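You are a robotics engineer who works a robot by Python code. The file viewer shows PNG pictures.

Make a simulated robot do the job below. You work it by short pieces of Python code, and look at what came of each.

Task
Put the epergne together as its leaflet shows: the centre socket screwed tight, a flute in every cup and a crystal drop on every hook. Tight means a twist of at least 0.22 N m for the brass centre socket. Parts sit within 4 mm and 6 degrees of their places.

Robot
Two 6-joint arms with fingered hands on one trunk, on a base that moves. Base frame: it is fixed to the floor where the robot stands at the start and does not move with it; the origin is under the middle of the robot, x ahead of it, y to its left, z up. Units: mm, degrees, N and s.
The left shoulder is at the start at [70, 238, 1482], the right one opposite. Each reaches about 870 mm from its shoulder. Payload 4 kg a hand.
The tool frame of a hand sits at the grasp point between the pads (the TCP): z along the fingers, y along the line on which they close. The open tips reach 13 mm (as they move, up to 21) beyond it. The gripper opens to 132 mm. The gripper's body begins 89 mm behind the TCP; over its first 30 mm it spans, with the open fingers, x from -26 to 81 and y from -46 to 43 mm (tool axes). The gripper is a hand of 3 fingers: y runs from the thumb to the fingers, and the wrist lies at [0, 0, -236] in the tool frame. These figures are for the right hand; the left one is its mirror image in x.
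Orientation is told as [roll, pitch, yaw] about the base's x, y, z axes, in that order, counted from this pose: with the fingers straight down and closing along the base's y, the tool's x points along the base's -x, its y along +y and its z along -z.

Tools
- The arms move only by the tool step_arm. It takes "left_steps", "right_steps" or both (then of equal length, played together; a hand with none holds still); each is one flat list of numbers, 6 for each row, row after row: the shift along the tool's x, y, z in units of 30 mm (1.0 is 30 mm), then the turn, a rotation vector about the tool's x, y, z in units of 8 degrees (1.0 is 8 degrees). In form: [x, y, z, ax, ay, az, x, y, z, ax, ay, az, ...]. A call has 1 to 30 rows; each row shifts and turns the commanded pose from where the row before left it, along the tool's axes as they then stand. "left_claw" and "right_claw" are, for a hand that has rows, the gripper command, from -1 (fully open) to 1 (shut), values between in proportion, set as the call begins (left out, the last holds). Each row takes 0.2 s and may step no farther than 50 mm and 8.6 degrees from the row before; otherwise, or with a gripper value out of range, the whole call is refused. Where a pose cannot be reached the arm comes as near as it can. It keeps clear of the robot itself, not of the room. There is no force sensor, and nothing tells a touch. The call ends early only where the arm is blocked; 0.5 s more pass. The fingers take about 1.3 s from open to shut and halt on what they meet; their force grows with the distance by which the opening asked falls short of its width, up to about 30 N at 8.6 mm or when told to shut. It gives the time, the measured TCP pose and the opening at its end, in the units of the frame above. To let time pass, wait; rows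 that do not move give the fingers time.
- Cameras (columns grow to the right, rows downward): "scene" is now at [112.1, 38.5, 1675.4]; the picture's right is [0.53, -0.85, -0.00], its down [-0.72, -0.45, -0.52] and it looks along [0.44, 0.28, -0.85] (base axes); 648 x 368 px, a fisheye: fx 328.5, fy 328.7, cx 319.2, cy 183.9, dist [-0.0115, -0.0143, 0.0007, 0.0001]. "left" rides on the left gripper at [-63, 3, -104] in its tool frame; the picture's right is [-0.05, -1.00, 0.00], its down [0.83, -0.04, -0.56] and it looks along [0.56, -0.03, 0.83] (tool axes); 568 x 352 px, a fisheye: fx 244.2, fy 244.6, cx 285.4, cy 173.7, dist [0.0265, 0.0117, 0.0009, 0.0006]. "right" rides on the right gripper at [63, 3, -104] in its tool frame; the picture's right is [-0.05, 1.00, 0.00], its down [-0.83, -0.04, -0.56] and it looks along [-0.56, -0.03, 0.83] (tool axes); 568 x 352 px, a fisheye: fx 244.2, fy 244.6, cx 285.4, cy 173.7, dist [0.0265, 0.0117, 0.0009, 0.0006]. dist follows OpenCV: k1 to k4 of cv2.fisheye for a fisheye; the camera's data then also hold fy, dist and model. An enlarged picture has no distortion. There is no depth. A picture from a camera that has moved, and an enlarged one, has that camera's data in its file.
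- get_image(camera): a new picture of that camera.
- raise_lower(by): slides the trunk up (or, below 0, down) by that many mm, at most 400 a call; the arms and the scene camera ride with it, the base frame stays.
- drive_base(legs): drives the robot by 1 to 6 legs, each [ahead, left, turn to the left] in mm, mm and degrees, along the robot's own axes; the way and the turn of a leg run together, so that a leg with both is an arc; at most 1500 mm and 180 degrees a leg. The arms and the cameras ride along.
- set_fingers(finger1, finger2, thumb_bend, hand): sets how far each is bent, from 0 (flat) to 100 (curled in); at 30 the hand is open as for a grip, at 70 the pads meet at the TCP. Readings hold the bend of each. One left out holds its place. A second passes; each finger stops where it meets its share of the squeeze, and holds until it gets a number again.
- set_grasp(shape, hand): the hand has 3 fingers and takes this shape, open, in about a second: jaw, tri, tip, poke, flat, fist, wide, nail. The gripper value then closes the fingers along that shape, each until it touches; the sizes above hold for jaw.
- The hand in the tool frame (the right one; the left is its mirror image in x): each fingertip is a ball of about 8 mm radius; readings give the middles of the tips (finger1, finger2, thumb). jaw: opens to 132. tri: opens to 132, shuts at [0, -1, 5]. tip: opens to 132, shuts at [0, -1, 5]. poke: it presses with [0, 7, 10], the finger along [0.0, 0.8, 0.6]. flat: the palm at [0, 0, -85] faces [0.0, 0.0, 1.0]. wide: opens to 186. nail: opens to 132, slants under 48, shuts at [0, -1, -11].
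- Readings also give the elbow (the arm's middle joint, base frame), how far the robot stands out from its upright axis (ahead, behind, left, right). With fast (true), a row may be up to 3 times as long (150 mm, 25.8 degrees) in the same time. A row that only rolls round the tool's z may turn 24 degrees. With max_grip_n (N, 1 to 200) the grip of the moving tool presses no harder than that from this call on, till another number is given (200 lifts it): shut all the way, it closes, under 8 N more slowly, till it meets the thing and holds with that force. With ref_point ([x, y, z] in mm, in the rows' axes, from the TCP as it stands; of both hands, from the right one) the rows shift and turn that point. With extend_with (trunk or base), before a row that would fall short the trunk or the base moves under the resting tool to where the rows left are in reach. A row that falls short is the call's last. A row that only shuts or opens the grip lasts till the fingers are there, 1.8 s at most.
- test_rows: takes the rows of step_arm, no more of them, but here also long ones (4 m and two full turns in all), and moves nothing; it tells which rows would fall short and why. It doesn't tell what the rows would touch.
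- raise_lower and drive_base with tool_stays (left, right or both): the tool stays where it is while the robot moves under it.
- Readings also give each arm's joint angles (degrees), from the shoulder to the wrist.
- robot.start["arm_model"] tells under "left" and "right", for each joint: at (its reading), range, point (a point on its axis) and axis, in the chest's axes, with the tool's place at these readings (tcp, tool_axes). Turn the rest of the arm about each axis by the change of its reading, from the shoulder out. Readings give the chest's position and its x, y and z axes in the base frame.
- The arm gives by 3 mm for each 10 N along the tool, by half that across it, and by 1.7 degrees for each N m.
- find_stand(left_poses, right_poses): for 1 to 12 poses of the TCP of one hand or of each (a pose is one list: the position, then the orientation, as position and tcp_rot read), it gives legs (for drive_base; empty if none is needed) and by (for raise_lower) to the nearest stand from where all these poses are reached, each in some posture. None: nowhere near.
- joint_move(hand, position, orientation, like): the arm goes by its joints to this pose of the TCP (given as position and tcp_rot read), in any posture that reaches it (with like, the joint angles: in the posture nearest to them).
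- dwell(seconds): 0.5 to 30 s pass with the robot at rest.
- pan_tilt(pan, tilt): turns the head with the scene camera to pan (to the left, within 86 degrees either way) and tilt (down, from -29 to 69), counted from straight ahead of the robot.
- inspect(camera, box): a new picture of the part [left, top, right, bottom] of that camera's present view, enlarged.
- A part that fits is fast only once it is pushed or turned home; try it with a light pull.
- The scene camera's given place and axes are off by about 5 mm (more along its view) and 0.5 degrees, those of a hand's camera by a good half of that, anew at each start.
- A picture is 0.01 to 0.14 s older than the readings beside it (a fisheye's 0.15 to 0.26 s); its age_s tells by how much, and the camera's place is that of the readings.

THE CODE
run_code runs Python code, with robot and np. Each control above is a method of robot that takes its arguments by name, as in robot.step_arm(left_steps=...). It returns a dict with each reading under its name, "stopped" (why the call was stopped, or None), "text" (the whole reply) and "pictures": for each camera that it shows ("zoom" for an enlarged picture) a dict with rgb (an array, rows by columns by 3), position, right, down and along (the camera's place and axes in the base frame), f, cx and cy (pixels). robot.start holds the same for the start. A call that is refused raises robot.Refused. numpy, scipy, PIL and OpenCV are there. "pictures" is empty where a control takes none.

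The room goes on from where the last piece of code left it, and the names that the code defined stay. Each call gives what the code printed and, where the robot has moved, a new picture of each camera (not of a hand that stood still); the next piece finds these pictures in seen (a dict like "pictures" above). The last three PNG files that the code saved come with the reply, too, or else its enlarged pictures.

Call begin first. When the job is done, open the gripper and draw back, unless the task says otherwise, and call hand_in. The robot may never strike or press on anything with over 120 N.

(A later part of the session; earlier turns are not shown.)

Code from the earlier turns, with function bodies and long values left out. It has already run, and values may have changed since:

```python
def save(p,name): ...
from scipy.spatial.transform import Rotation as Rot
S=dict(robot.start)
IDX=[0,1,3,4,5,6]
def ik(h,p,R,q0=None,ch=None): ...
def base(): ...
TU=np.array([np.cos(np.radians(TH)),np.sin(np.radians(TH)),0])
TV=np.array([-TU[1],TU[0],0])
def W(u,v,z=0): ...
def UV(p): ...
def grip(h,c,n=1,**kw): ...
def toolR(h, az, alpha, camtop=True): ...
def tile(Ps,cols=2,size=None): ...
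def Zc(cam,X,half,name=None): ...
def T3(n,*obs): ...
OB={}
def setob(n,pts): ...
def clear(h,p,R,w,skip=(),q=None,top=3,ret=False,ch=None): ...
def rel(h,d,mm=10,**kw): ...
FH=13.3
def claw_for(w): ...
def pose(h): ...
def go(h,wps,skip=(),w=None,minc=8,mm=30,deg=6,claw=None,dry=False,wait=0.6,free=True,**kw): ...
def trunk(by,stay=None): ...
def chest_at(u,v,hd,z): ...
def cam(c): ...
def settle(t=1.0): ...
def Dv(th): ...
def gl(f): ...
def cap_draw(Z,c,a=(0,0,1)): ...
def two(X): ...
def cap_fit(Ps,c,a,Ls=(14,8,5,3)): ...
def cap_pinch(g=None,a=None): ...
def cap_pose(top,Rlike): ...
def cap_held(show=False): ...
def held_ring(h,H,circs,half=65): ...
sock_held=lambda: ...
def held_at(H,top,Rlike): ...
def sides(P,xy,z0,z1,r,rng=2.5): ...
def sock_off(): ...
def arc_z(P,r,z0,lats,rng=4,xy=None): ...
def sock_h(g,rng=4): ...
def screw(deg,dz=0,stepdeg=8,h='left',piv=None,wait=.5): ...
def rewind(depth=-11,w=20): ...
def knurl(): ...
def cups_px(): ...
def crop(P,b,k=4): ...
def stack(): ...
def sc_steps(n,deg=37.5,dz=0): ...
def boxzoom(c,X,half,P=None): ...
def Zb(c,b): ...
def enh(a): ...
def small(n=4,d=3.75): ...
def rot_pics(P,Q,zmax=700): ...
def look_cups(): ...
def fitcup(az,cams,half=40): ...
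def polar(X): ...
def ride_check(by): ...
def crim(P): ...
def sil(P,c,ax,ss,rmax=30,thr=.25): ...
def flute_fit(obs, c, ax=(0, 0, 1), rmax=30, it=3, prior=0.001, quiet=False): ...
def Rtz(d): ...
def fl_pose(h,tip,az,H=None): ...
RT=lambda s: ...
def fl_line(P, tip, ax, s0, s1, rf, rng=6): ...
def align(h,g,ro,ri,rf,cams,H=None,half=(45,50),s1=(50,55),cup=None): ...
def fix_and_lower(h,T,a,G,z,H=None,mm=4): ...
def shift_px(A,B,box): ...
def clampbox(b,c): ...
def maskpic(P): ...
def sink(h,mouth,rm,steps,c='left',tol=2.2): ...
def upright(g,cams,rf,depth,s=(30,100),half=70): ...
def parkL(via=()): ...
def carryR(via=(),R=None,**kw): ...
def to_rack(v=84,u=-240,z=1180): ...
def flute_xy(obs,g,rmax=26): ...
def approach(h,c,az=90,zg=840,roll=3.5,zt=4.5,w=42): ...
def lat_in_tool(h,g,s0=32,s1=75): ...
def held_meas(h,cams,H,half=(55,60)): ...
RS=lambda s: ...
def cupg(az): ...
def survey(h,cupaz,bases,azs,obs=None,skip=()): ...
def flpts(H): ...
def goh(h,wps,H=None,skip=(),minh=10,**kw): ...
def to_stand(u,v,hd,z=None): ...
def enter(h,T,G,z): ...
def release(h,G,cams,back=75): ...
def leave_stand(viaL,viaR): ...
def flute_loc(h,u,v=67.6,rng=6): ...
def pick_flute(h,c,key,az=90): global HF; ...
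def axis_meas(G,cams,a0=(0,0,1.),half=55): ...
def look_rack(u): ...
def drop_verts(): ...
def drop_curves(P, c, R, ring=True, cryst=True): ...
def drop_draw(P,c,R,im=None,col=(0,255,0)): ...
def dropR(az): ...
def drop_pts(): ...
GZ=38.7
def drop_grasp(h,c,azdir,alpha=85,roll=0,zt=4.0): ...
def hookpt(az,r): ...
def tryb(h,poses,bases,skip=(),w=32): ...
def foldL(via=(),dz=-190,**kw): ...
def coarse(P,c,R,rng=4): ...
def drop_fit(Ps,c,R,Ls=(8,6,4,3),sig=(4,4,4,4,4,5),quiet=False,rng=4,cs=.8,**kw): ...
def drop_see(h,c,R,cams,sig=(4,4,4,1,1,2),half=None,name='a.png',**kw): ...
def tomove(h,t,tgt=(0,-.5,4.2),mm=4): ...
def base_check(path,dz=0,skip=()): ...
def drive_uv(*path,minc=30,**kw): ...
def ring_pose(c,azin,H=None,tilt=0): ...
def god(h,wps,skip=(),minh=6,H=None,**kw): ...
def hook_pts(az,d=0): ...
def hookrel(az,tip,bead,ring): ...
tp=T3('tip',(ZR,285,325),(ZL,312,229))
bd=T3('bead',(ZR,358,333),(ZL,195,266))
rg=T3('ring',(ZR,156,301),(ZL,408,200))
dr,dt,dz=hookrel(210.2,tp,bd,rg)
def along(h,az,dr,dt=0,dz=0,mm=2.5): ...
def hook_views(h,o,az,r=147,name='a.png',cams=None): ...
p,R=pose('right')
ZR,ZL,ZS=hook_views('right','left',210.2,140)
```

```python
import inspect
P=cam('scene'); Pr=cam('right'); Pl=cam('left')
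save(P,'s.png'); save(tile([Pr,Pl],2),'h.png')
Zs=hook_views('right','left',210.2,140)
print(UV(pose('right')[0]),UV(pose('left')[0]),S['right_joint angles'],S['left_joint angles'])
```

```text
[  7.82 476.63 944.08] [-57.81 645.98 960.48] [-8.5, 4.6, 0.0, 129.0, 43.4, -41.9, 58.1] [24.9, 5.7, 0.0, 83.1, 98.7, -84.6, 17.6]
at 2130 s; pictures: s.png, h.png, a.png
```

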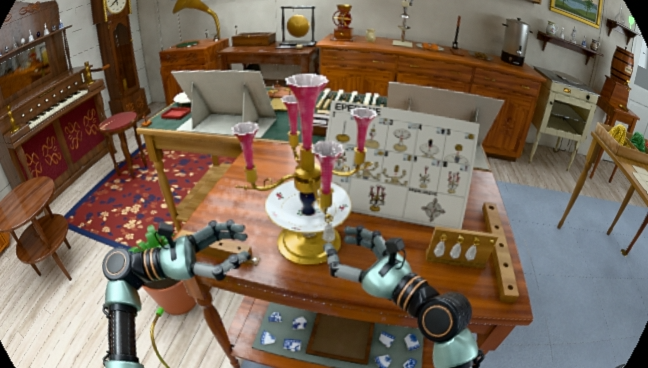

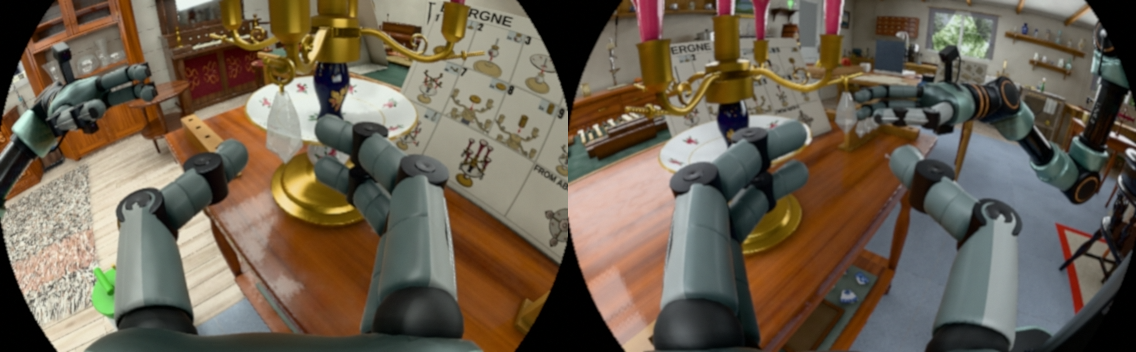

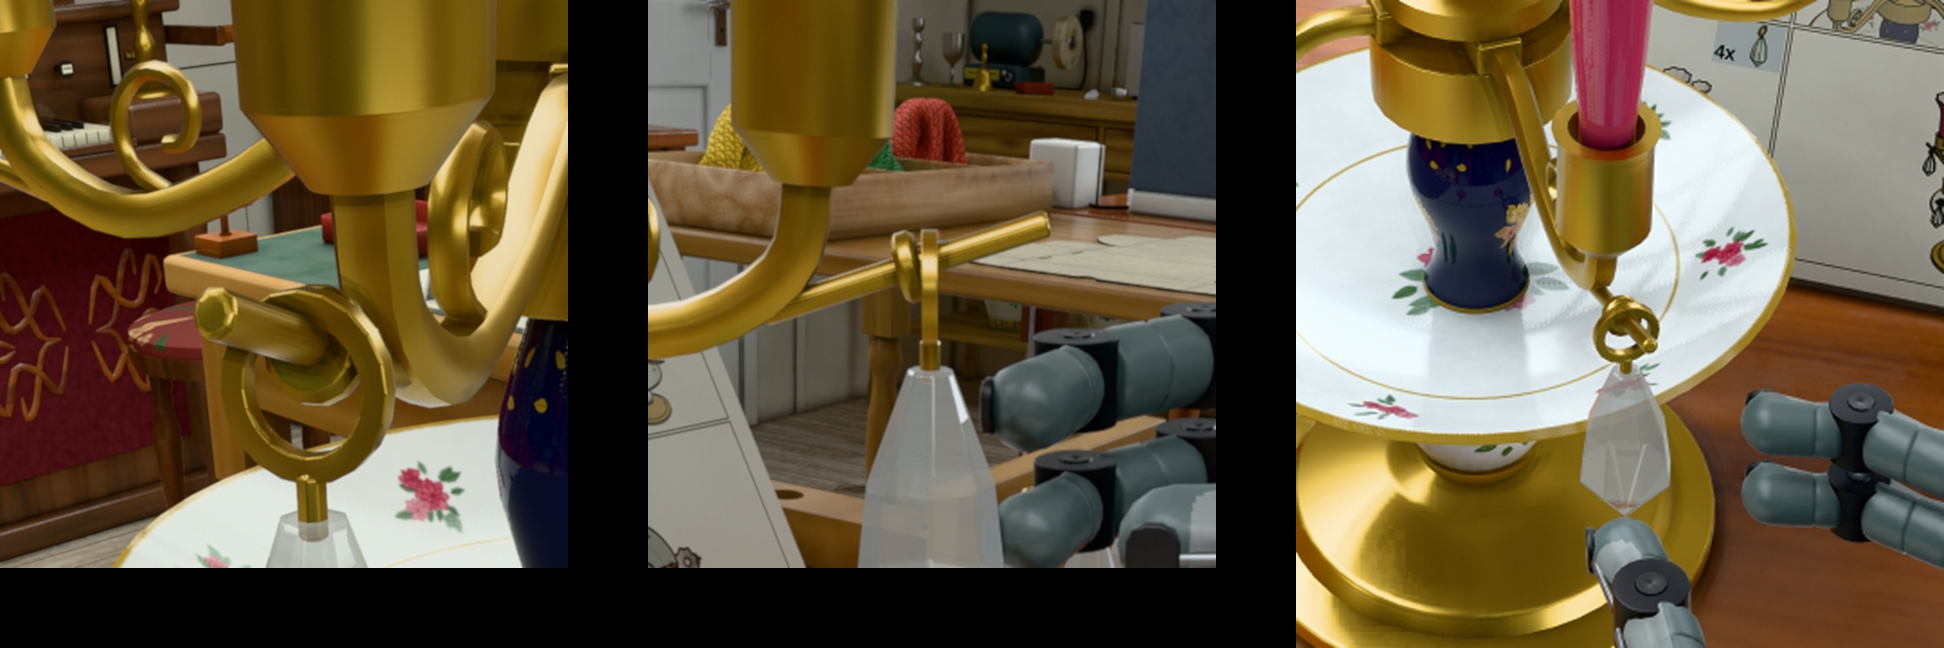

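```python
c=hookpt(210.2,138)-[0,0,4.2]; R=dropR(30.2)
c,R,t,HD=drop_see('right',c,R,['right','scene','left'],sig=(3,3,3,2,2,4))
cD,RD=c.copy(),R.copy()
setob('d210',drop_pts()@R.T+c)
pg,Rg=drop_grasp('right',c,97.5,83,roll=-3)
p0,R0_=pose('right')
wps=[(p0-R0_[:,2]*25,None),(pg-Rg[:,2]*55,Rg),(pg-Rg[:,2]*16,Rg)]
go('right',wps,w=31,dry=True,mm=15,deg=4)
tryb('right',[(pg,Rg)],[(-547,366,25.4,1150)],skip=('d210',),w=31)
```

```text
ring [ 30.8 504.5 978.2] az 29.2 tilt u,v [1.9 1.5] inl 454 / 502 cam shifts [0.6 1.  0.5]
grip point in tool [-2.1  1.3 33.8]
sim right: n=17 ikerr 0.0 dq 9 qend [ 20.  22.  91.  99. -76.  21.] j1min 5.0 [(6.3, 'd210', 'ttip'), (24.7, 'dish', 'ftip'), (24.8, 'mnt2', 'ftip')]
(-547, 366, 25.4, 1150)
    0.0 [ 21.  19.  91.  95. -76.  22.] [(17.0, 'mnt2', 'ftip'), (17.2, 'dish', 'ftip'), (38.5, 'droprack', 'wrist')]
at 2130 s; pictures: a.png
```

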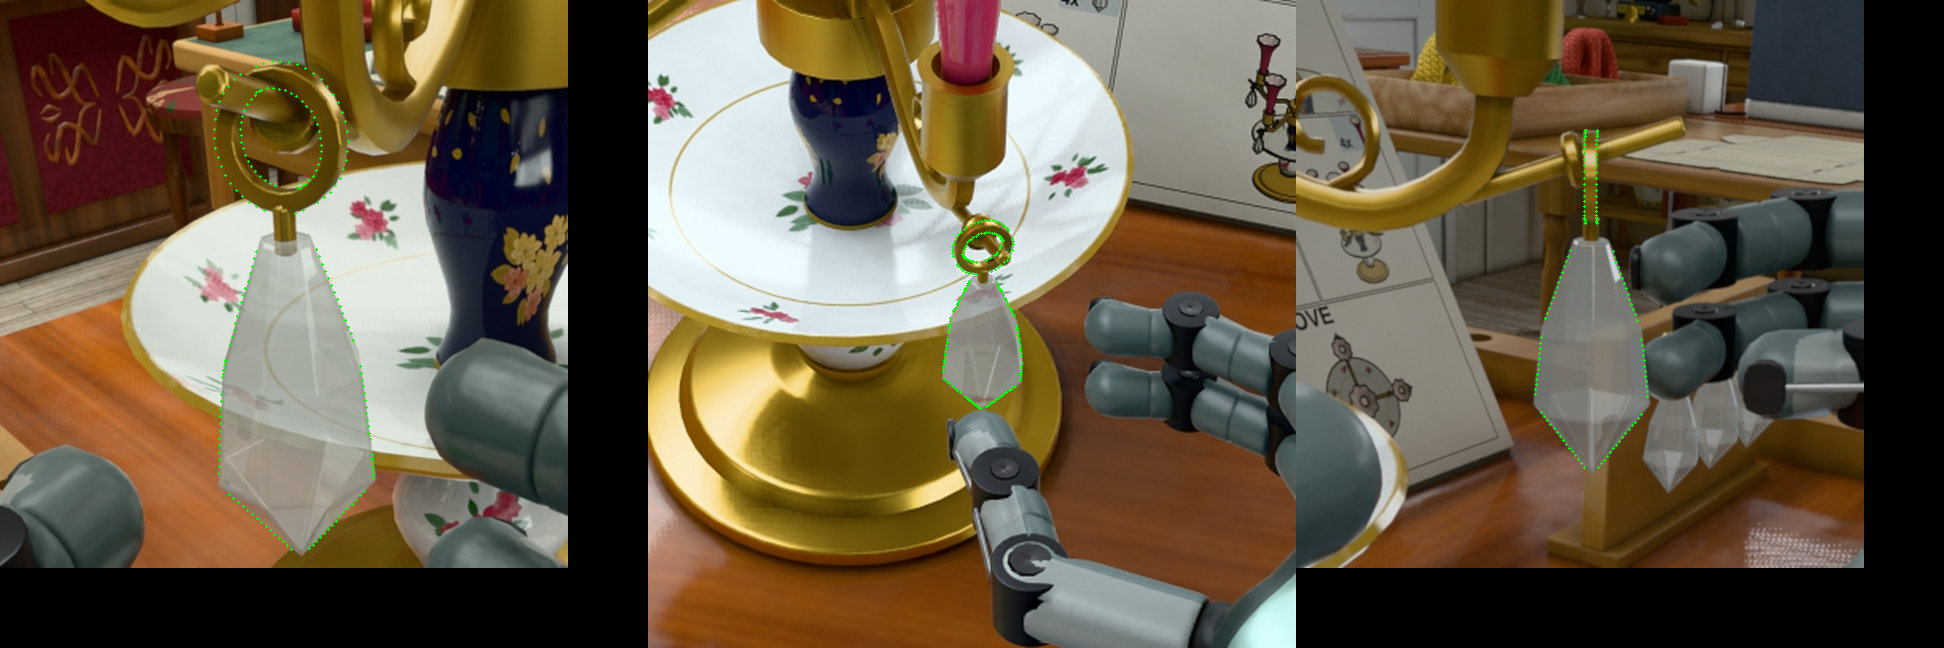

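```python
gp=cD-RD[:,2]*GZ; c=gp+[0,0,GZ]; R=dropR(30)
setob('d210',drop_pts()@R.T+c)
pg,Rg=drop_grasp('right',c,97.5,83,roll=-3)
wps=[(p0-R0_[:,2]*25,None),(pg-Rg[:,2]*55,Rg),(pg-Rg[:,2]*16,Rg)]
go('right',wps,w=33,mm=12,deg=4,minc=5)
settle(.5)
c,R,t,HD=drop_see('right',c,R,['right','scene','left'],sig=(3,3,3,1,1,3))
```

```text
sim right: n=19 ikerr 0.0 dq 9 qend [ 20.  22.  92.  99. -76.  21.] j1min 5.0 [(8.9, 'd210', 'ttip'), (25.3, 'mnt2', 'ftip'), (25.4, 'dish', 'ftip')]
right at [ 34.93 483.33 943.4 ] err [2.4 0.  1.4] 0.4 w 34.2
ring [ 31.8 504.  978. ] az 30.4 tilt u,v [2.  1.2] inl 446 / 497 cam shifts [0.8 0.3 0.6]
grip point in tool [-0.3 -1.1 20. ]
at 2135 s; pictures: scene, right, a.png
```

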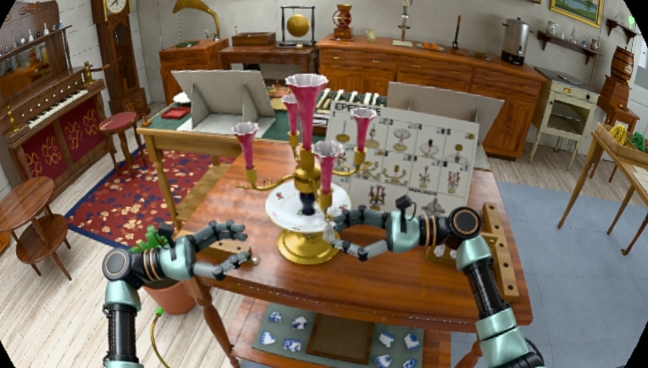

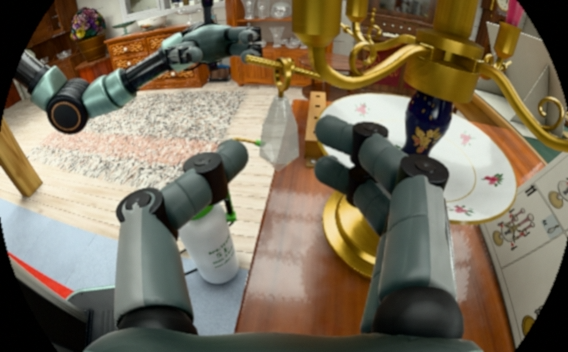

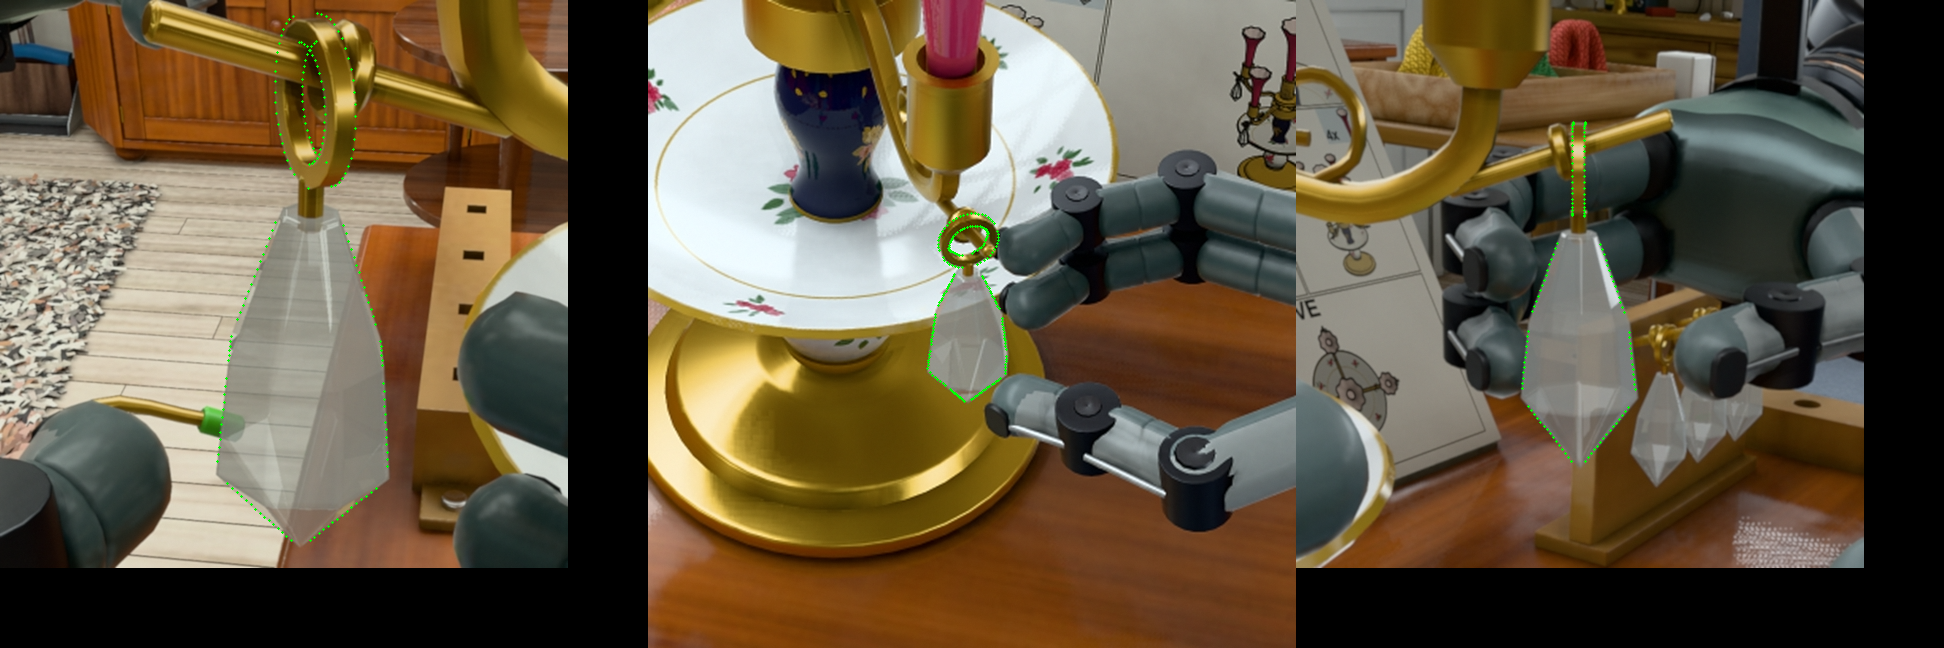

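```python
tomove('right',t,(.3,-.4,4.4))
c,R,t,HD=drop_see('right',c,R,['right','scene','left'],sig=(2,2,2,1,1,3))
```

```text
ring [ 31.7 504.1 978.2] az 30.5 tilt u,v [2.1 1.3] inl 418 / 456 cam shifts [0.6 0.3 0.6]
grip point in tool [1.2 0.1 4.9]
at 2137 s; pictures: scene, right, a.png
```

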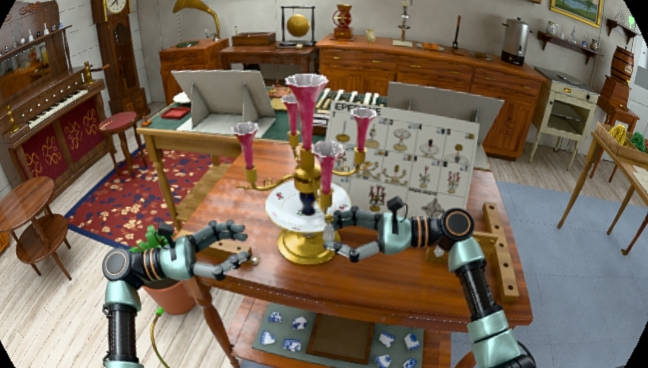

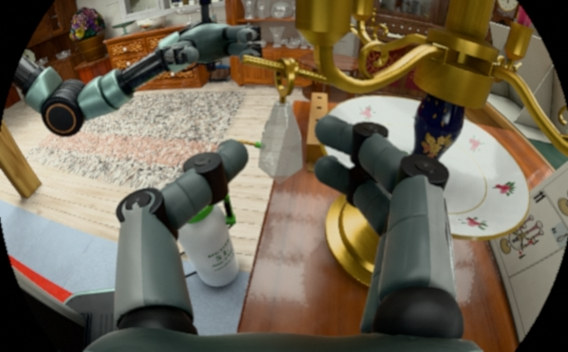

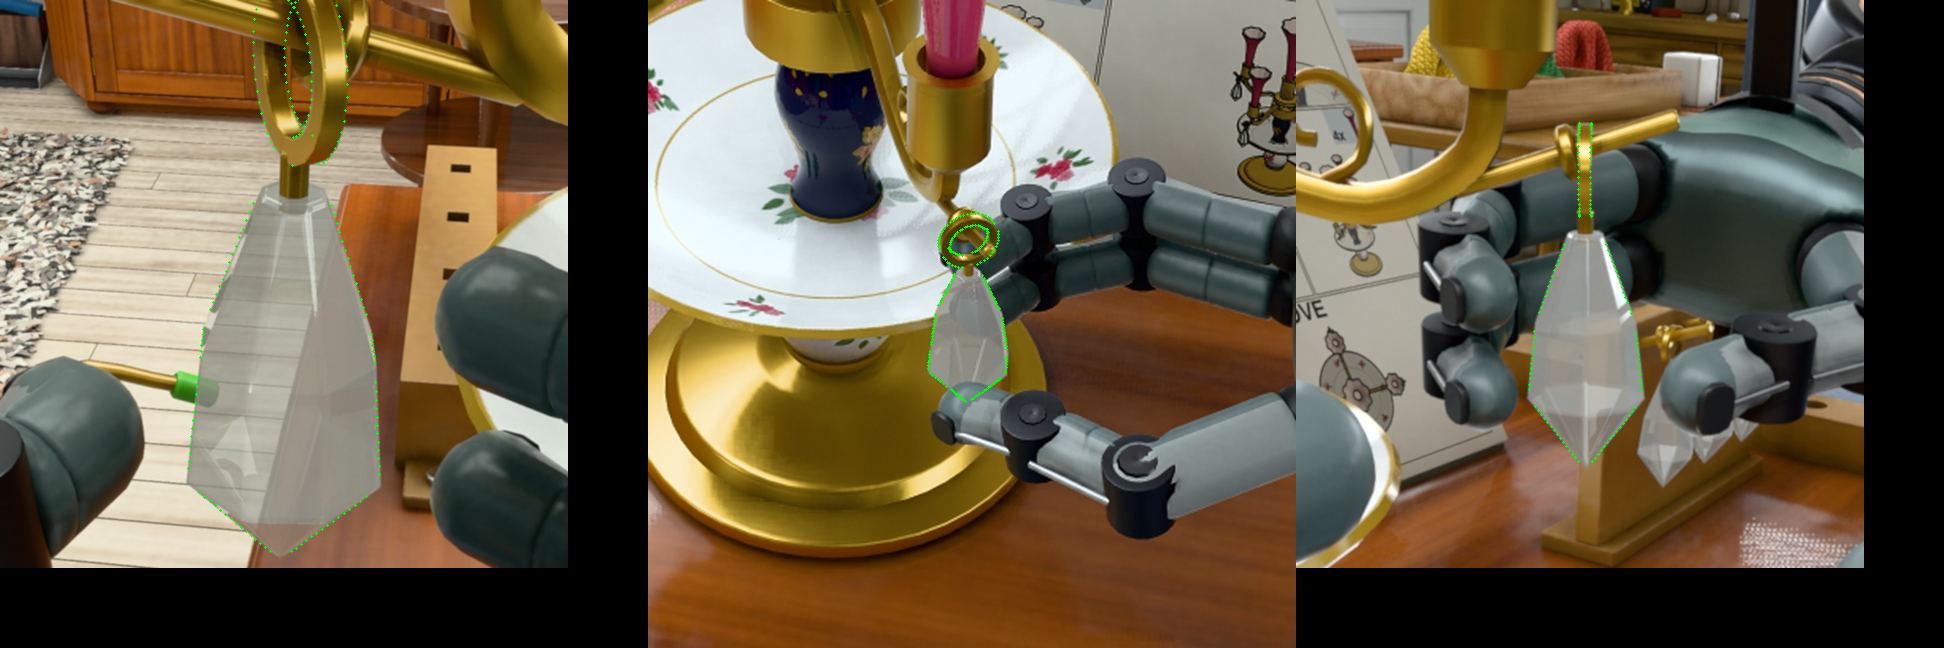

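```python
tomove('right',t,(.4,-.2,4.5))
grip('right',claw_for(12),n=8,max_grip_n=6)
along('right',210.2,1.5,0,3.0)
c,R,t,HD=drop_see('right',c+[0,0,3.5]+Dv(210)*1.5,R,['right','scene','left'],sig=(4,4,4,5,5,5))
print(HD)
```

```text
right width 18.1 bend [65.0, 65.0, 64.0] tips [[12.5, 16.2, 5.0], [-12.2, 17.1, 6.0], [-0.4, -17.6, 3.9]]
ring [ 30.  503.2 981.1] az 30.7 tilt u,v [0.1 0.1] inl 400 / 465 cam shifts [1.  0.3 0.9]
grip point in tool [0.  0.3 5.2]
[array([38.41,  2.27,  0.66]), array([[ 0.  ,  0.13,  0.99],
       [ 0.92, -0.39,  0.05],
       [ 0.39,  0.91, -0.12]])]
at 2142 s; pictures: scene, right, a.png
```

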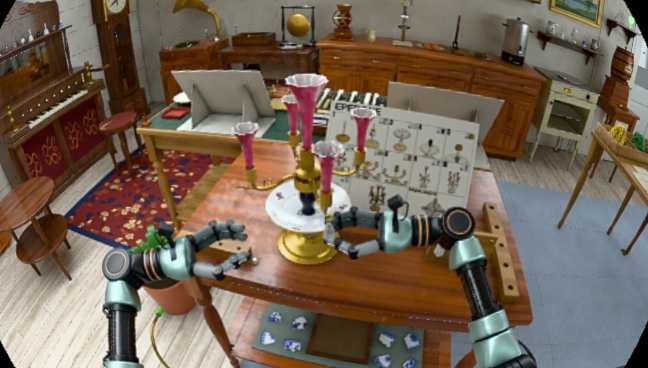

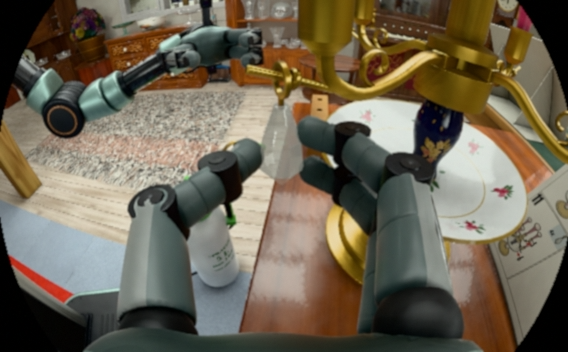

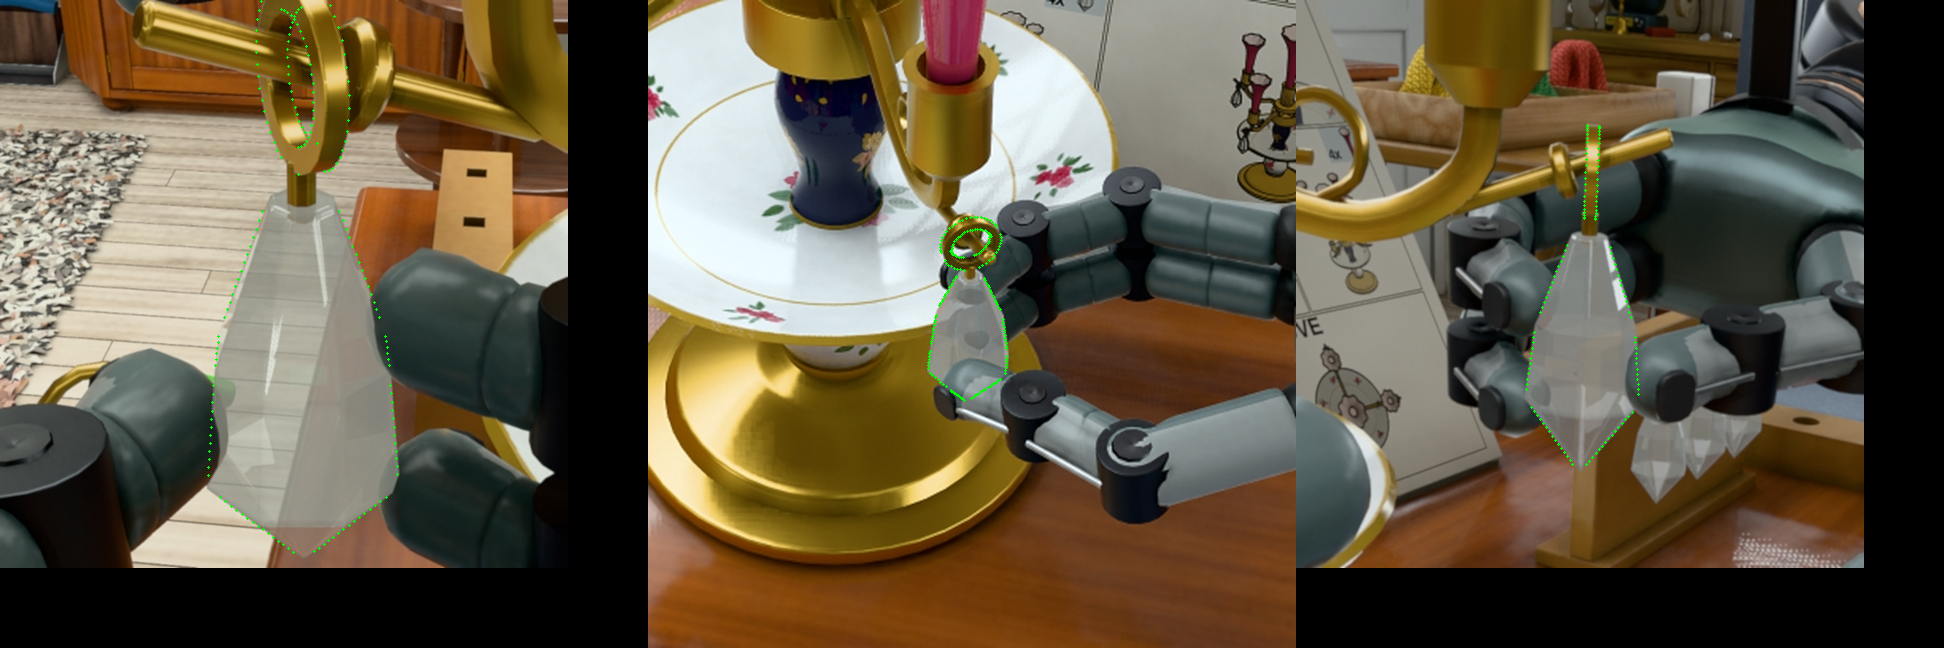

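```python
along('right',210.2,0,0,2.0)
along('right',210.2,26,0,0,mm=3)
del OB['d210']
c=pose('right')[0]+pose('right')[1]@HD[0]; R=pose('right')[1]@HD[1]
c,R,t,HD=drop_see('right',c,R,['right','scene','left'],sig=(3,3,3,3,3,3))
print(HD)
```

```text
ring [  6.  491.6 994.2] az 30.8 tilt u,v [0.  0.1] inl 417 / 465 cam shifts [0.9 0.5 0.6]
grip point in tool [-0.   0.4  5.4]
[array([38.36,  2.19,  0.76]), array([[ 0.  ,  0.13,  0.99],
       [ 0.92, -0.39,  0.05],
       [ 0.39,  0.91, -0.12]])]
at 2146 s; pictures: scene, right, a.png
```

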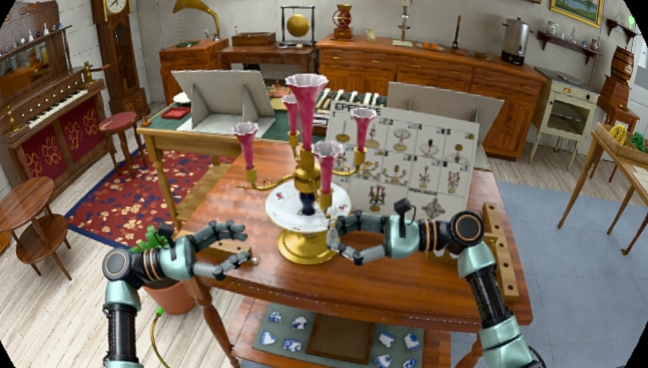

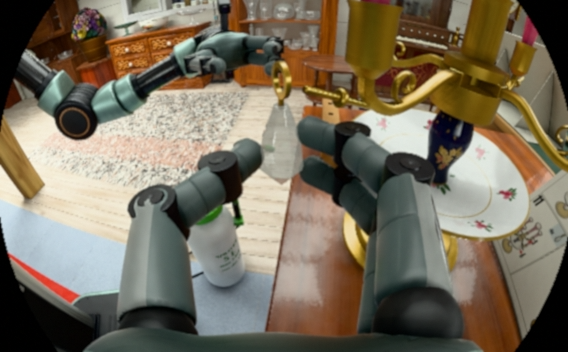

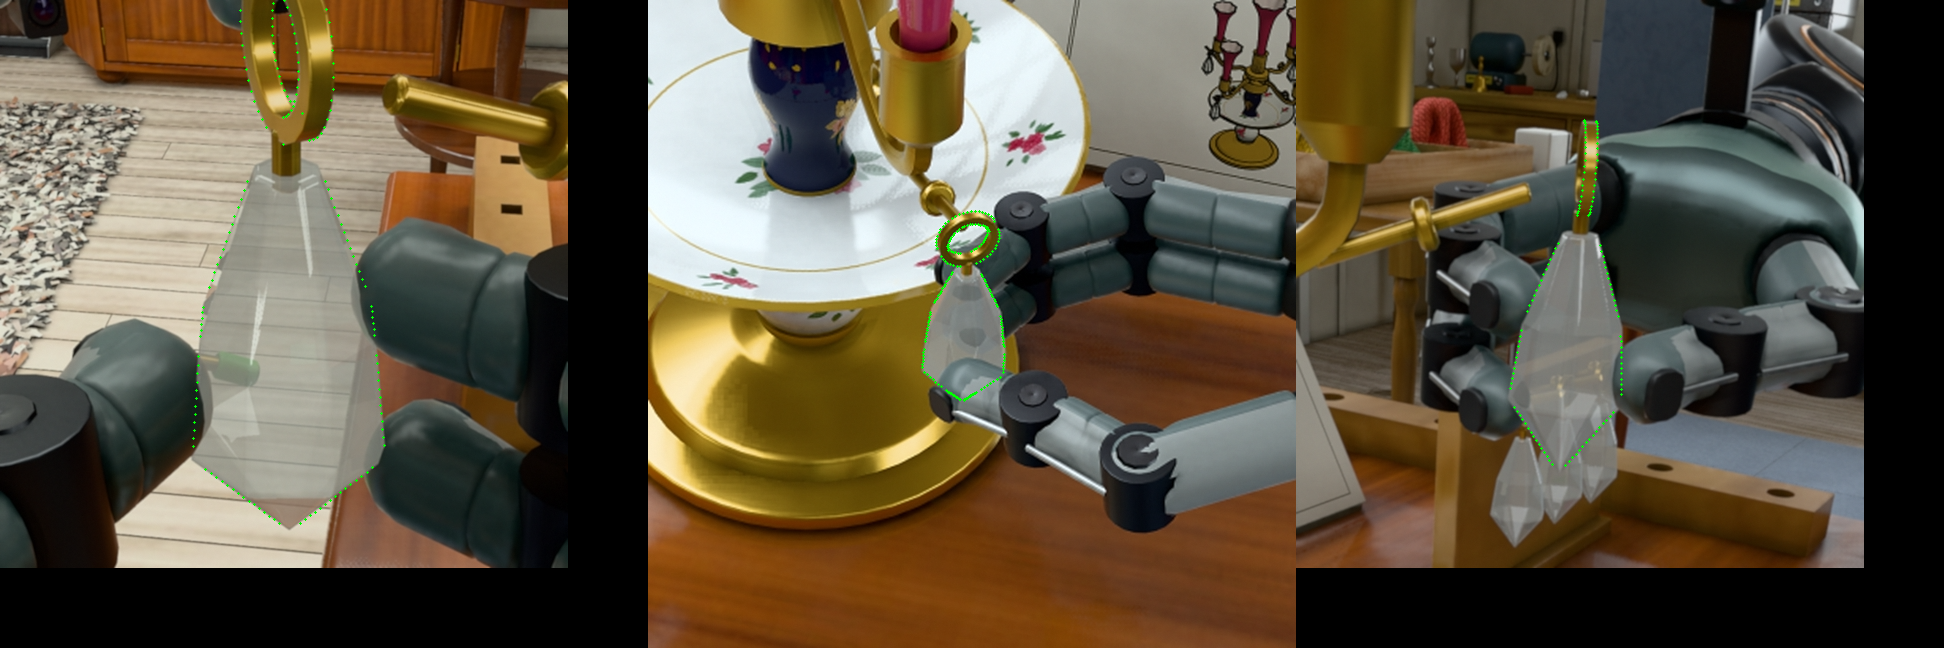

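```python
pA=ring_pose(hookpt(30.3,168),30.3); pB=ring_pose(hookpt(30.3,140)-[0,0,3],30.3)
print(UV(pA[0]),UV(pB[0]))
pC=(pA[0]+[0,0,0]-pA[1][:,2]*150+TU*-15,pA[1])
tryb('right',[pA,pB,pC],[(-330,330,35,1150)],w=18)
tryb('right',[pA,pB,pC],[(-330,330,35,1250)],w=18)
tryb('right',[pA,pB,pC],[(-330,330,35,1200),(-330,370,30,1200),(-300,400,20,1200),(-280,420,15,1200),(-330,300,35,1200)],w=18)
```

```text
[295.71 654.94 955.49] [271.54 640.81 943.25]
(-330, 330, 35, 1150)
    0.0 [ 36.   8.  72.  81. -68.  20.] [(-7.5, 'droprack', 'elbow'), (4.6, 'drop3', 'forearm'), (6.2, 'leaflet', 'wrist')]
    0.0 [ 30.   8.  79.  81. -68.  22.] [(-8.6, 'droprack', 'forearm'), (-6.3, 'drop3', 'forearm'), (14.9, 'mnt3', 'wrist')]
    0.0 [ 23.  31.  88. 103. -68.  24.] [(-13.4, 'droprack', 'forearm'), (0.9, 'drop1', 'forearm'), (5.1, 'leaflet', 'wrist')]
(-330, 330, 35, 1250)
    0.0 [ 35.   7.  57.  87. -66.   2.] [(6.2, 'leaflet', 'wrist'), (8.3, 'mnt0', 'tbase'), (11.0, 'mnt3', 'forearm')]
    0.0 [ 28.   7.  65.  87. -66.   4.] [(11.8, 'mnt3', 'forearm'), (15.4, 'mnt0', 'tmid'), (20.4, 'leaflet', 'wrist')]
    0.0 [ 19.  26.  77. 104. -69.   8.] [(5.1, 'leaflet', 'wrist'), (14.3, 'mnt3', 'tbase'), (30.7, 'fl300', 'tbase')]
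(-330, 330, 35, 1200)
    0.0 [ 35.   7.  66.  84. -67.  12.] [(6.2, 'leaflet', 'wrist'), (8.3, 'mnt0', 'tbase'), (14.1, 'mnt3', 'forearm')]
    0.0 [ 29.   8.  73.  84. -66.  13.] [(14.4, 'mnt3', 'forearm'), (15.4, 'mnt0', 'tmid'), (16.2, 'droprack', 'forearm')]
    0.0 [ 21.  28.  83. 103. -68.  16.] [(5.1, 'leaflet', 'wrist'), (14.3, 'mnt3', 'tbase'), (19.4, 'droprack', 'elbow')]
(-330, 370, 30, 1200) | 0.0 [ 35.   5.  65.  83. -71.  11.] [] | 0.0 [ 29.   6.  72.  83. -71.  12.] [] | 0.0 [ 23.  25.  81. 102. -74.  15.] []
(-300, 400, 20, 1200) | 0.0 [ 36.  -5.  64.  76. -76.   9.] [] | 0.0 [ 30.  -5.  72.  75. -77.  11.] [] | 0.0 [ 27.  13.  80.  93. -82.  16.] []
(-280, 420, 15, 1200) | 0.0 [ 34. -10.  66.  72. -79.   9.] [] | 0.0 [ 28. -10.  73.  72. -81.  10.] [] | 0.0 [ 27.   8.  81.  89. -86.  16.] []
(-330, 300, 35, 1200) | 0.0 [ 38.   4.  60.  82. -66.  10.] [] | 0.0 [ 32.   4.  68.  81. -65.  12.] [] | 0.0 [ 24.  24.  81.  98. -69.  17.] []
at 2146 s; pictures: none, as the robot has not moved
```

```python
def ring_pose2(c,azin,sw=0,H=None):
    # sw: swing about the ring axis (deg)
    H=HD if H is None else H; R=dropR(azin)@Rot.from_euler('x',sw,degrees=True).as_matrix()@H[1].T; return np.array(c)-R@H[0],R
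def hand_dir(R): return (np.degrees(np.arctan2(R[:,2]@TV,R[:,2]@TU)).round(1), np.degrees(np.arccos(-R[2,2])).round(1))
for B in [(-330,330,35,1230),(-330,300,35,1230),(-330,270,35,1230),(-330,270,42,1230)]:
  ch=chest_at(*B)
  for yaw in (0,4):
    for sw in (0,-5,-10):
        out=[]
        for r in (162,139.5):
            p,R=ring_pose2(hookpt(30.3,r)-[0,0,1.5],30.3+yaw,sw)
            q,e=ik('right',p,R,[30,8,0,70,84,-66,10],ch); out.append((round(e,1),clear('right',p,R,18,(),q,ch=ch,ret=True,top=2)))
        print(B,yaw,sw,hand_dir(R),out)
```

```text
(-330, 330, 35, 1230) 0 0 (np.float64(96.9), np.float64(83.2)) [(np.float64(0.0), [(8.8, 'leaflet', 'wrist'), (10.2, 'mnt0', 'tmid')]), (np.float64(0.0), [(12.5, 'mnt3', 'forearm'), (14.1, 'mnt0', 'tmid')])]
(-330, 330, 35, 1230) 0 -5 (np.float64(96.6), np.float64(78.6)) [(np.float64(0.0), [(11.2, 'mnt0', 'tmid'), (12.3, 'mnt3', 'forearm')]), (np.float64(0.0), [(9.9, 'mnt3', 'forearm'), (14.4, 'mnt0', 'tmid')])]
(-330, 330, 35, 1230) 0 -10 (np.float64(96.1), np.float64(74.0)) [(np.float64(0.0), [(12.2, 'mnt0', 'tbase'), (13.8, 'mnt3', 'forearm')]), (np.float64(0.0), [(9.0, 'mnt3', 'forearm'), (14.8, 'mnt0', 'tmid')])]
(-330, 330, 35, 1230) 4 0 (np.float64(100.9), np.float64(83.2)) [(np.float64(0.0), [(-5.5, 'leaflet', 'wrist'), (12.9, 'mnt0', 'tmid')]), (np.float64(0.0), [(7.2, 'leaflet', 'wrist'), (14.9, 'mnt0', 'tmid')])]
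(-330, 330, 35, 1230) 4 -5 (np.float64(100.6), np.float64(78.6)) [(np.float64(0.0), [(4.0, 'leaflet', 'wrist'), (14.3, 'mnt0', 'tmid')]), (np.float64(0.0), [(15.5, 'mnt0', 'tmid'), (16.5, 'mnt3', 'forearm')])]
(-330, 330, 35, 1230) 4 -10 (np.float64(100.1), np.float64(74.0)) [(np.float64(0.0), [(14.4, 'leaflet', 'wrist'), (15.3, 'mnt0', 'tmid')]), (np.float64(0.0), [(16.0, 'mnt0', 'tmid'), (16.2, 'mnt3', 'forearm')])]
(-330, 300, 35, 1230) 0 0 (np.float64(96.9), np.float64(83.2)) [(np.float64(0.0), [(8.8, 'leaflet', 'wrist'), (10.2, 'mnt0', 'tmid')]), (np.float64(0.0), [(13.0, 'mnt3', 'forearm'), (14.1, 'mnt0', 'tmid')])]
(-330, 300, 35, 1230) 0 -5 (np.float64(96.6), np.float64(78.6)) [(np.float64(0.0), [(11.2, 'mnt0', 'tmid'), (13.3, 'mnt3', 'forearm')]), (np.float64(0.0), [(10.7, 'mnt3', 'forearm'), (14.4, 'mnt0', 'tmid')])]
(-330, 300, 35, 1230) 0 -10 (np.float64(96.1), np.float64(74.0)) [(np.float64(0.0), [(12.2, 'mnt0', 'tbase'), (15.3, 'mnt3', 'forearm')]), (np.float64(0.0), [(9.9, 'mnt3', 'forearm'), (14.8, 'mnt0', 'tmid')])]
(-330, 300, 35, 1230) 4 0 (np.float64(100.9), np.float64(83.2)) [(np.float64(0.0), [(-5.5, 'leaflet', 'wrist'), (12.9, 'mnt0', 'tmid')]), (np.float64(0.0), [(7.2, 'leaflet', 'wrist'), (14.9, 'mnt0', 'tmid')])]
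(-330, 300, 35, 1230) 4 -5 (np.float64(100.6), np.float64(78.6)) [(np.float64(0.0), [(4.0, 'leaflet', 'wrist'), (14.3, 'mnt0', 'tmid')]), (np.float64(0.0), [(15.5, 'mnt0', 'tmid'), (16.6, 'leaflet', 'wrist')])]
(-330, 300, 35, 1230) 4 -10 (np.float64(100.1), np.float64(74.0)) [(np.float64(0.0), [(14.4, 'leaflet', 'wrist'), (15.3, 'mnt0', 'tmid')]), (np.float64(0.0), [(16.0, 'mnt0', 'tmid'), (17.3, 'mnt3', 'forearm')])]
(-330, 270, 35, 1230) 0 0 (np.float64(96.9), np.float64(83.2)) [(np.float64(0.0), [(8.8, 'leaflet', 'wrist'), (10.2, 'mnt0', 'tmid')]), (np.float64(0.0), [(13.6, 'mnt3', 'forearm'), (14.1, 'mnt0', 'tmid')])]
(-330, 270, 35, 1230) 0 -5 (np.float64(96.6), np.float64(78.6)) [(np.float64(0.0), [(11.2, 'mnt0', 'tmid'), (14.7, 'mnt3', 'forearm')]), (np.float64(0.0), [(11.4, 'mnt3', 'wrist'), (14.4, 'mnt0', 'tmid')])]
(-330, 270, 35, 1230) 0 -10 (np.float64(96.1), np.float64(74.0)) [(np.float64(0.0), [(12.2, 'mnt0', 'tbase'), (17.0, 'mnt3', 'forearm')]), (np.float64(0.0), [(11.2, 'mnt3', 'forearm'), (14.8, 'mnt0', 'tmid')])]
(-330, 270, 35, 1230) 4 0 (np.float64(100.9), np.float64(83.2)) [(np.float64(0.0), [(-5.5, 'leaflet', 'wrist'), (12.9, 'mnt0', 'tmid')]), (np.float64(0.0), [(7.2, 'leaflet', 'wrist'), (14.9, 'mnt0', 'tmid')])]
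(-330, 270, 35, 1230) 4 -5 (np.float64(100.6), np.float64(78.6)) [(np.float64(0.0), [(4.0, 'leaflet', 'wrist'), (14.3, 'mnt0', 'tmid')]), (np.float64(0.0), [(15.5, 'mnt0', 'tmid'), (16.6, 'leaflet', 'wrist')])]
(-330, 270, 35, 1230) 4 -10 (np.float64(100.1), np.float64(74.0)) [(np.float64(0.0), [(14.4, 'leaflet', 'wrist'), (15.3, 'mnt0', 'tmid')]), (np.float64(0.0), [(16.0, 'mnt0', 'tmid'), (18.8, 'mnt3', 'forearm')])]
(-330, 270, 42, 1230) 0 0 (np.float64(96.9), np.float64(83.2)) [(np.float64(0.0), [(8.8, 'leaflet', 'wrist'), (10.2, 'mnt0', 'tmid')]), (np.float64(0.0), [(14.1, 'mnt0', 'tmid'), (14.2, 'mnt3', 'wrist')])]
(-330, 270, 42, 1230) 0 -5 (np.float64(96.6), np.float64(78.6)) [(np.float64(0.0), [(11.2, 'mnt0', 'tmid'), (16.5, 'mnt3', 'forearm')]), (np.float64(0.0), [(11.4, 'mnt3', 'wrist'), (14.4, 'mnt0', 'tmid')])]
(-330, 270, 42, 1230) 0 -10 (np.float64(96.1), np.float64(74.0)) [(np.float64(0.0), [(12.2, 'mnt0', 'tbase'), (18.1, 'mnt3', 'forearm')]), (np.float64(0.0), [(12.1, 'mnt3', 'wrist'), (14.8, 'mnt0', 'tmid')])]
(-330, 270, 42, 1230) 4 0 (np.float64(100.9), np.float64(83.2)) [(np.float64(0.0), [(-5.5, 'leaflet', 'wrist'), (12.9, 'mnt0', 'tmid')]), (np.float64(0.0), [(7.2, 'leaflet', 'wrist'), (14.9, 'mnt0', 'tmid')])]
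(-330, 270, 42, 1230) 4 -5 (np.float64(100.6), np.float64(78.6)) [(np.float64(0.0), [(4.0, 'leaflet', 'wrist'), (14.3, 'mnt0', 'tmid')]), (np.float64(0.0), [(15.5, 'mnt0', 'tmid'), (16.6, 'leaflet', 'wrist')])]
(-330, 270, 42, 1230) 4 -10 (np.float64(100.1), np.float64(74.0)) [(np.float64(0.0), [(14.4, 'leaflet', 'wrist'), (15.3, 'mnt0', 'tmid')]), (np.float64(0.0), [(16.0, 'mnt0', 'tmid'), (20.6, 'mnt3', 'forearm')])]
at 2146 s; pictures: none, as the robot has not moved
```

```python
from scipy.optimize import minimize
B30=(-330,280,35,1230); ch=chest_at(*B30)
def cl_all(p,R,q0,ch,h='right'):
    q,e=ik(h,p,R,q0,ch); cl=clear(h,p,R,18,(),q,ch=ch,ret=True,top=3)
    X=(drop_pts()@HD[1].T+HD[0])@R.T+p; hd=min(t.query(X)[0].min() for n,t in OB.items())
    return q,e,cl,hd
A=UV(hookpt(30.3,163)); x=np.array([A[0],A[2],33.8,-10.]); q0=[30,8,0,70,84,-66,10]; cor=[]
for v in (650,620,580,540,500,460,420,380,330):
    xp=x.copy()
    def f(y):
        p,R=ring_pose2(W(y[0],v,y[1]),y[2],y[3]); q,e,cl,hd=cl_all(p,R,q0,ch)
        d=np.array([c_[0] for c_ in cl]+[hd+8]); return 4*np.log(np.exp(-np.minimum(d,45)/4).sum())+e+np.sum(((y-xp)/[10,8,3,2])**2)
    x=minimize(f,x,method='Nelder-Mead',options=dict(maxfev=120,initial_simplex=np.vstack([x,x+np.diag([6,8,-2,-2])]))).x
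    p,R=ring_pose2(W(x[0],v,x[1]),x[2],x[3]); q0,e,cl,hd=cl_all(p,R,q0,ch); cor.append((v,x.copy()))
    print(v,x.round(1),round(e,1),q0[IDX].round(0),cl,round(hd,1))
```

```text
650 [289.  992.2  33.2 -10.4] 0.0 [ 41.   3.  57.  71. -69.   8.] [(16.0, 'mnt0', 'tmid'), (20.9, 'leaflet', 'wrist'), (26.2, 'mnt3', 'forearm')] 3.1
620 [293.9 996.8  30.  -11.9] 0.0 [ 36.   6.  67.  70. -69.  14.] [(31.8, 'leaflet', 'wrist'), (32.3, 'mnt0', 'tmid'), (41.1, 'dish', 'tmid')] 22.7
580 [ 294.  1006.4   30.6  -13. ] 0.0 [ 32.  11.  74.  73. -73.  18.] [(34.7, 'leaflet', 'wrist'), (34.8, 'mnt3', 'palm'), (43.6, 'droprack', 'elbow')] 46.6
540 [ 299.  1002.1   30.8  -13.3] 0.0 [ 29.  16.  78.  78. -73.  17.] [(25.2, 'mnt3', 'tbase'), (26.4, 'leaflet', 'fbase'), (36.7, 'fl300', 'tbase')] 66.9
500 [301.6 998.8  30.7 -13.7] 0.0 [ 26.  22.  81.  84. -73.  17.] [(20.2, 'mnt3', 'tbase'), (20.8, 'leaflet', 'fbase'), (39.8, 'droprack', 'elbow')] 61.9
460 [290.7 999.2  30.5 -14.5] 0.0 [ 20.  29.  87.  89. -71.  18.] [(28.7, 'leaflet', 'fbase'), (29.3, 'mnt3', 'tmid'), (61.1, 'droprack', 'forearm')] 57.9
420 [ 276.5 1002.7   29.3  -15.1] 0.0 [ 12.  38.  94.  97. -66.  20.] [(41.8, 'leaflet', 'fbase'), (44.2, 'mnt3', 'tmid'), (80.4, 'fl300', 'ttip')] 42.1
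380 [ 271.7 1003.9   28.8  -15.1] 0.0 [  5.  47.  97. 107. -61.  16.] [(45.0, 'leaflet', 'fbase'), (71.4, 'mnt3', 'ttip'), (105.8, 'droprack', 'tbase')] 62.7
330 [ 269.7 1004.7   28.3  -15.3] 0.0 [ -5.  61.  98. 125. -54.   6.] [(45.0, 'leaflet', 'fbase'), (94.6, 'droprack', 'tbase'), (113.1, 'drop3', 'tbase')] 84.0
at 2146 s; pictures: none, as the robot has not moved
```

```python
def rel_to_now(pose_,B):
    ch=chest_at(*B); b=base(); bu,bv=UV([*b[:2],0])[:2]; c0=chest_at(bu,bv,b[2]-13.3,S['chest position'][2]); M=c0[1]@ch[1].T
    return c0[0]+M@(pose_[0]-ch[0]),M@pose_[1]
pr=rel_to_now(ring_pose2(W(225,355,1050),26,-10),B30); print(UV(pr[0]),hand_dir(pr[1]))
p0,R0_=pose('right')
god('right',[(p0-TU*25-TV*40,None),pr],minh=5)
pl=rel_to_now((W(-70,830,1040),toolR('left',FH-25,90)),B30); print(UV(pl[0]),hand_dir(pl[1]))
go('left',[pl])
ride_check(80)
```

```text
[ 13.45 336.85 934.24] (np.float64(82.3), np.float64(74.0))
held clearance [(14.4, 'mnt2'), (49.1, 'fl210'), (72.5, 'dish')]
sim right: n=9 ikerr 0.0 dq 20 qend [-19.  78. 113. 152. -33.  -6.] j1min 23.0 [(19.5, 'mnt2', 'ftip'), (47.2, 'fl210', 'fmid'), (64.6, 'dish', 'fmid')]
right at [ 12.95 336.45 933.5 ] err [-0.4 -0.5 -0.7] 0.2 w 18.7
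[-199.97  865.54  959.1 ] (np.float64(-34.5), np.float64(90.0))
sim left: n=9 ikerr 0.0 dq 9 qend [ -3.  57.  95. 147. -55.   0.] j1min 6.0 [(109.7, 'mnt1', 'fbase'), (121.4, 'dish', 'ftip'), (125.5, 'fl120', 'ftip')]
left at [-202.22  864.61  960.1 ] err [-2.  -1.4  1. ] 0.1 w 41.6
left (237.2, 'table', 'ftip')
right (75.2, 'droprack', 'fbase')
at 2153 s; pictures: scene, right, left
```

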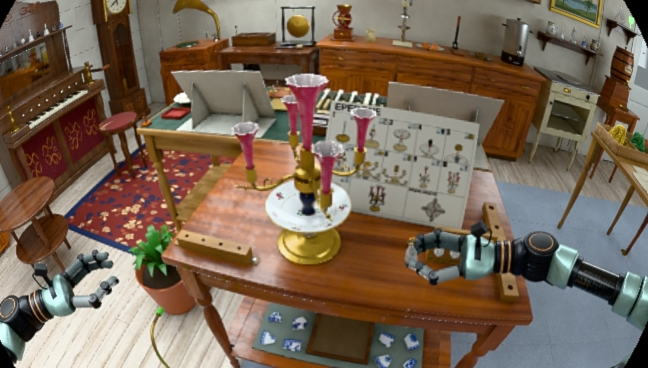

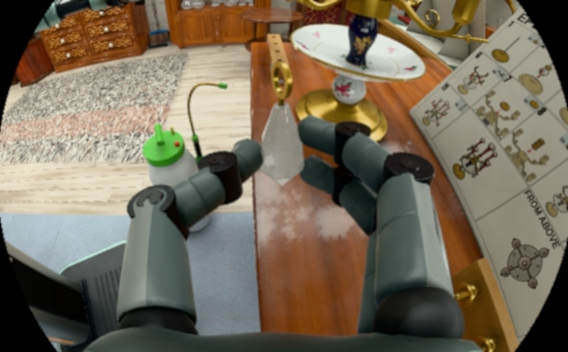

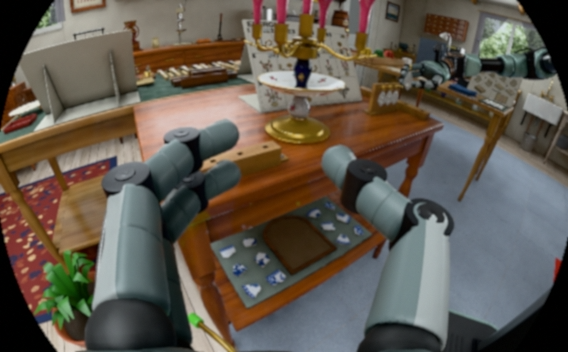

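```python
Z=Zb('scene',[205,220,295,290]); save(Z,'z.png')
trunk(80)
drive_uv((-420,280,35),(-335,280,35))
print(S['chest position'],UV(pose('right')[0]),UV(pose('left')[0]))
```

```text
chest z 1231.5 L [-201.65  865.3  1039.4 ] R [  12.3   335.47 1013.7 ]
{'left': (174.7, 'mnt1', 'ttip'), 'right': (81.9, 'mnt3', 'ftip')}
base [-331.34  283.63] 35.0 t 2158.6
[29.1, 84.7, 1231.5] [ 222.8   344.79 1013.9 ] [ -75.82  830.31 1038.6 ]
at 2159 s; pictures: scene, right, left, z.png
```

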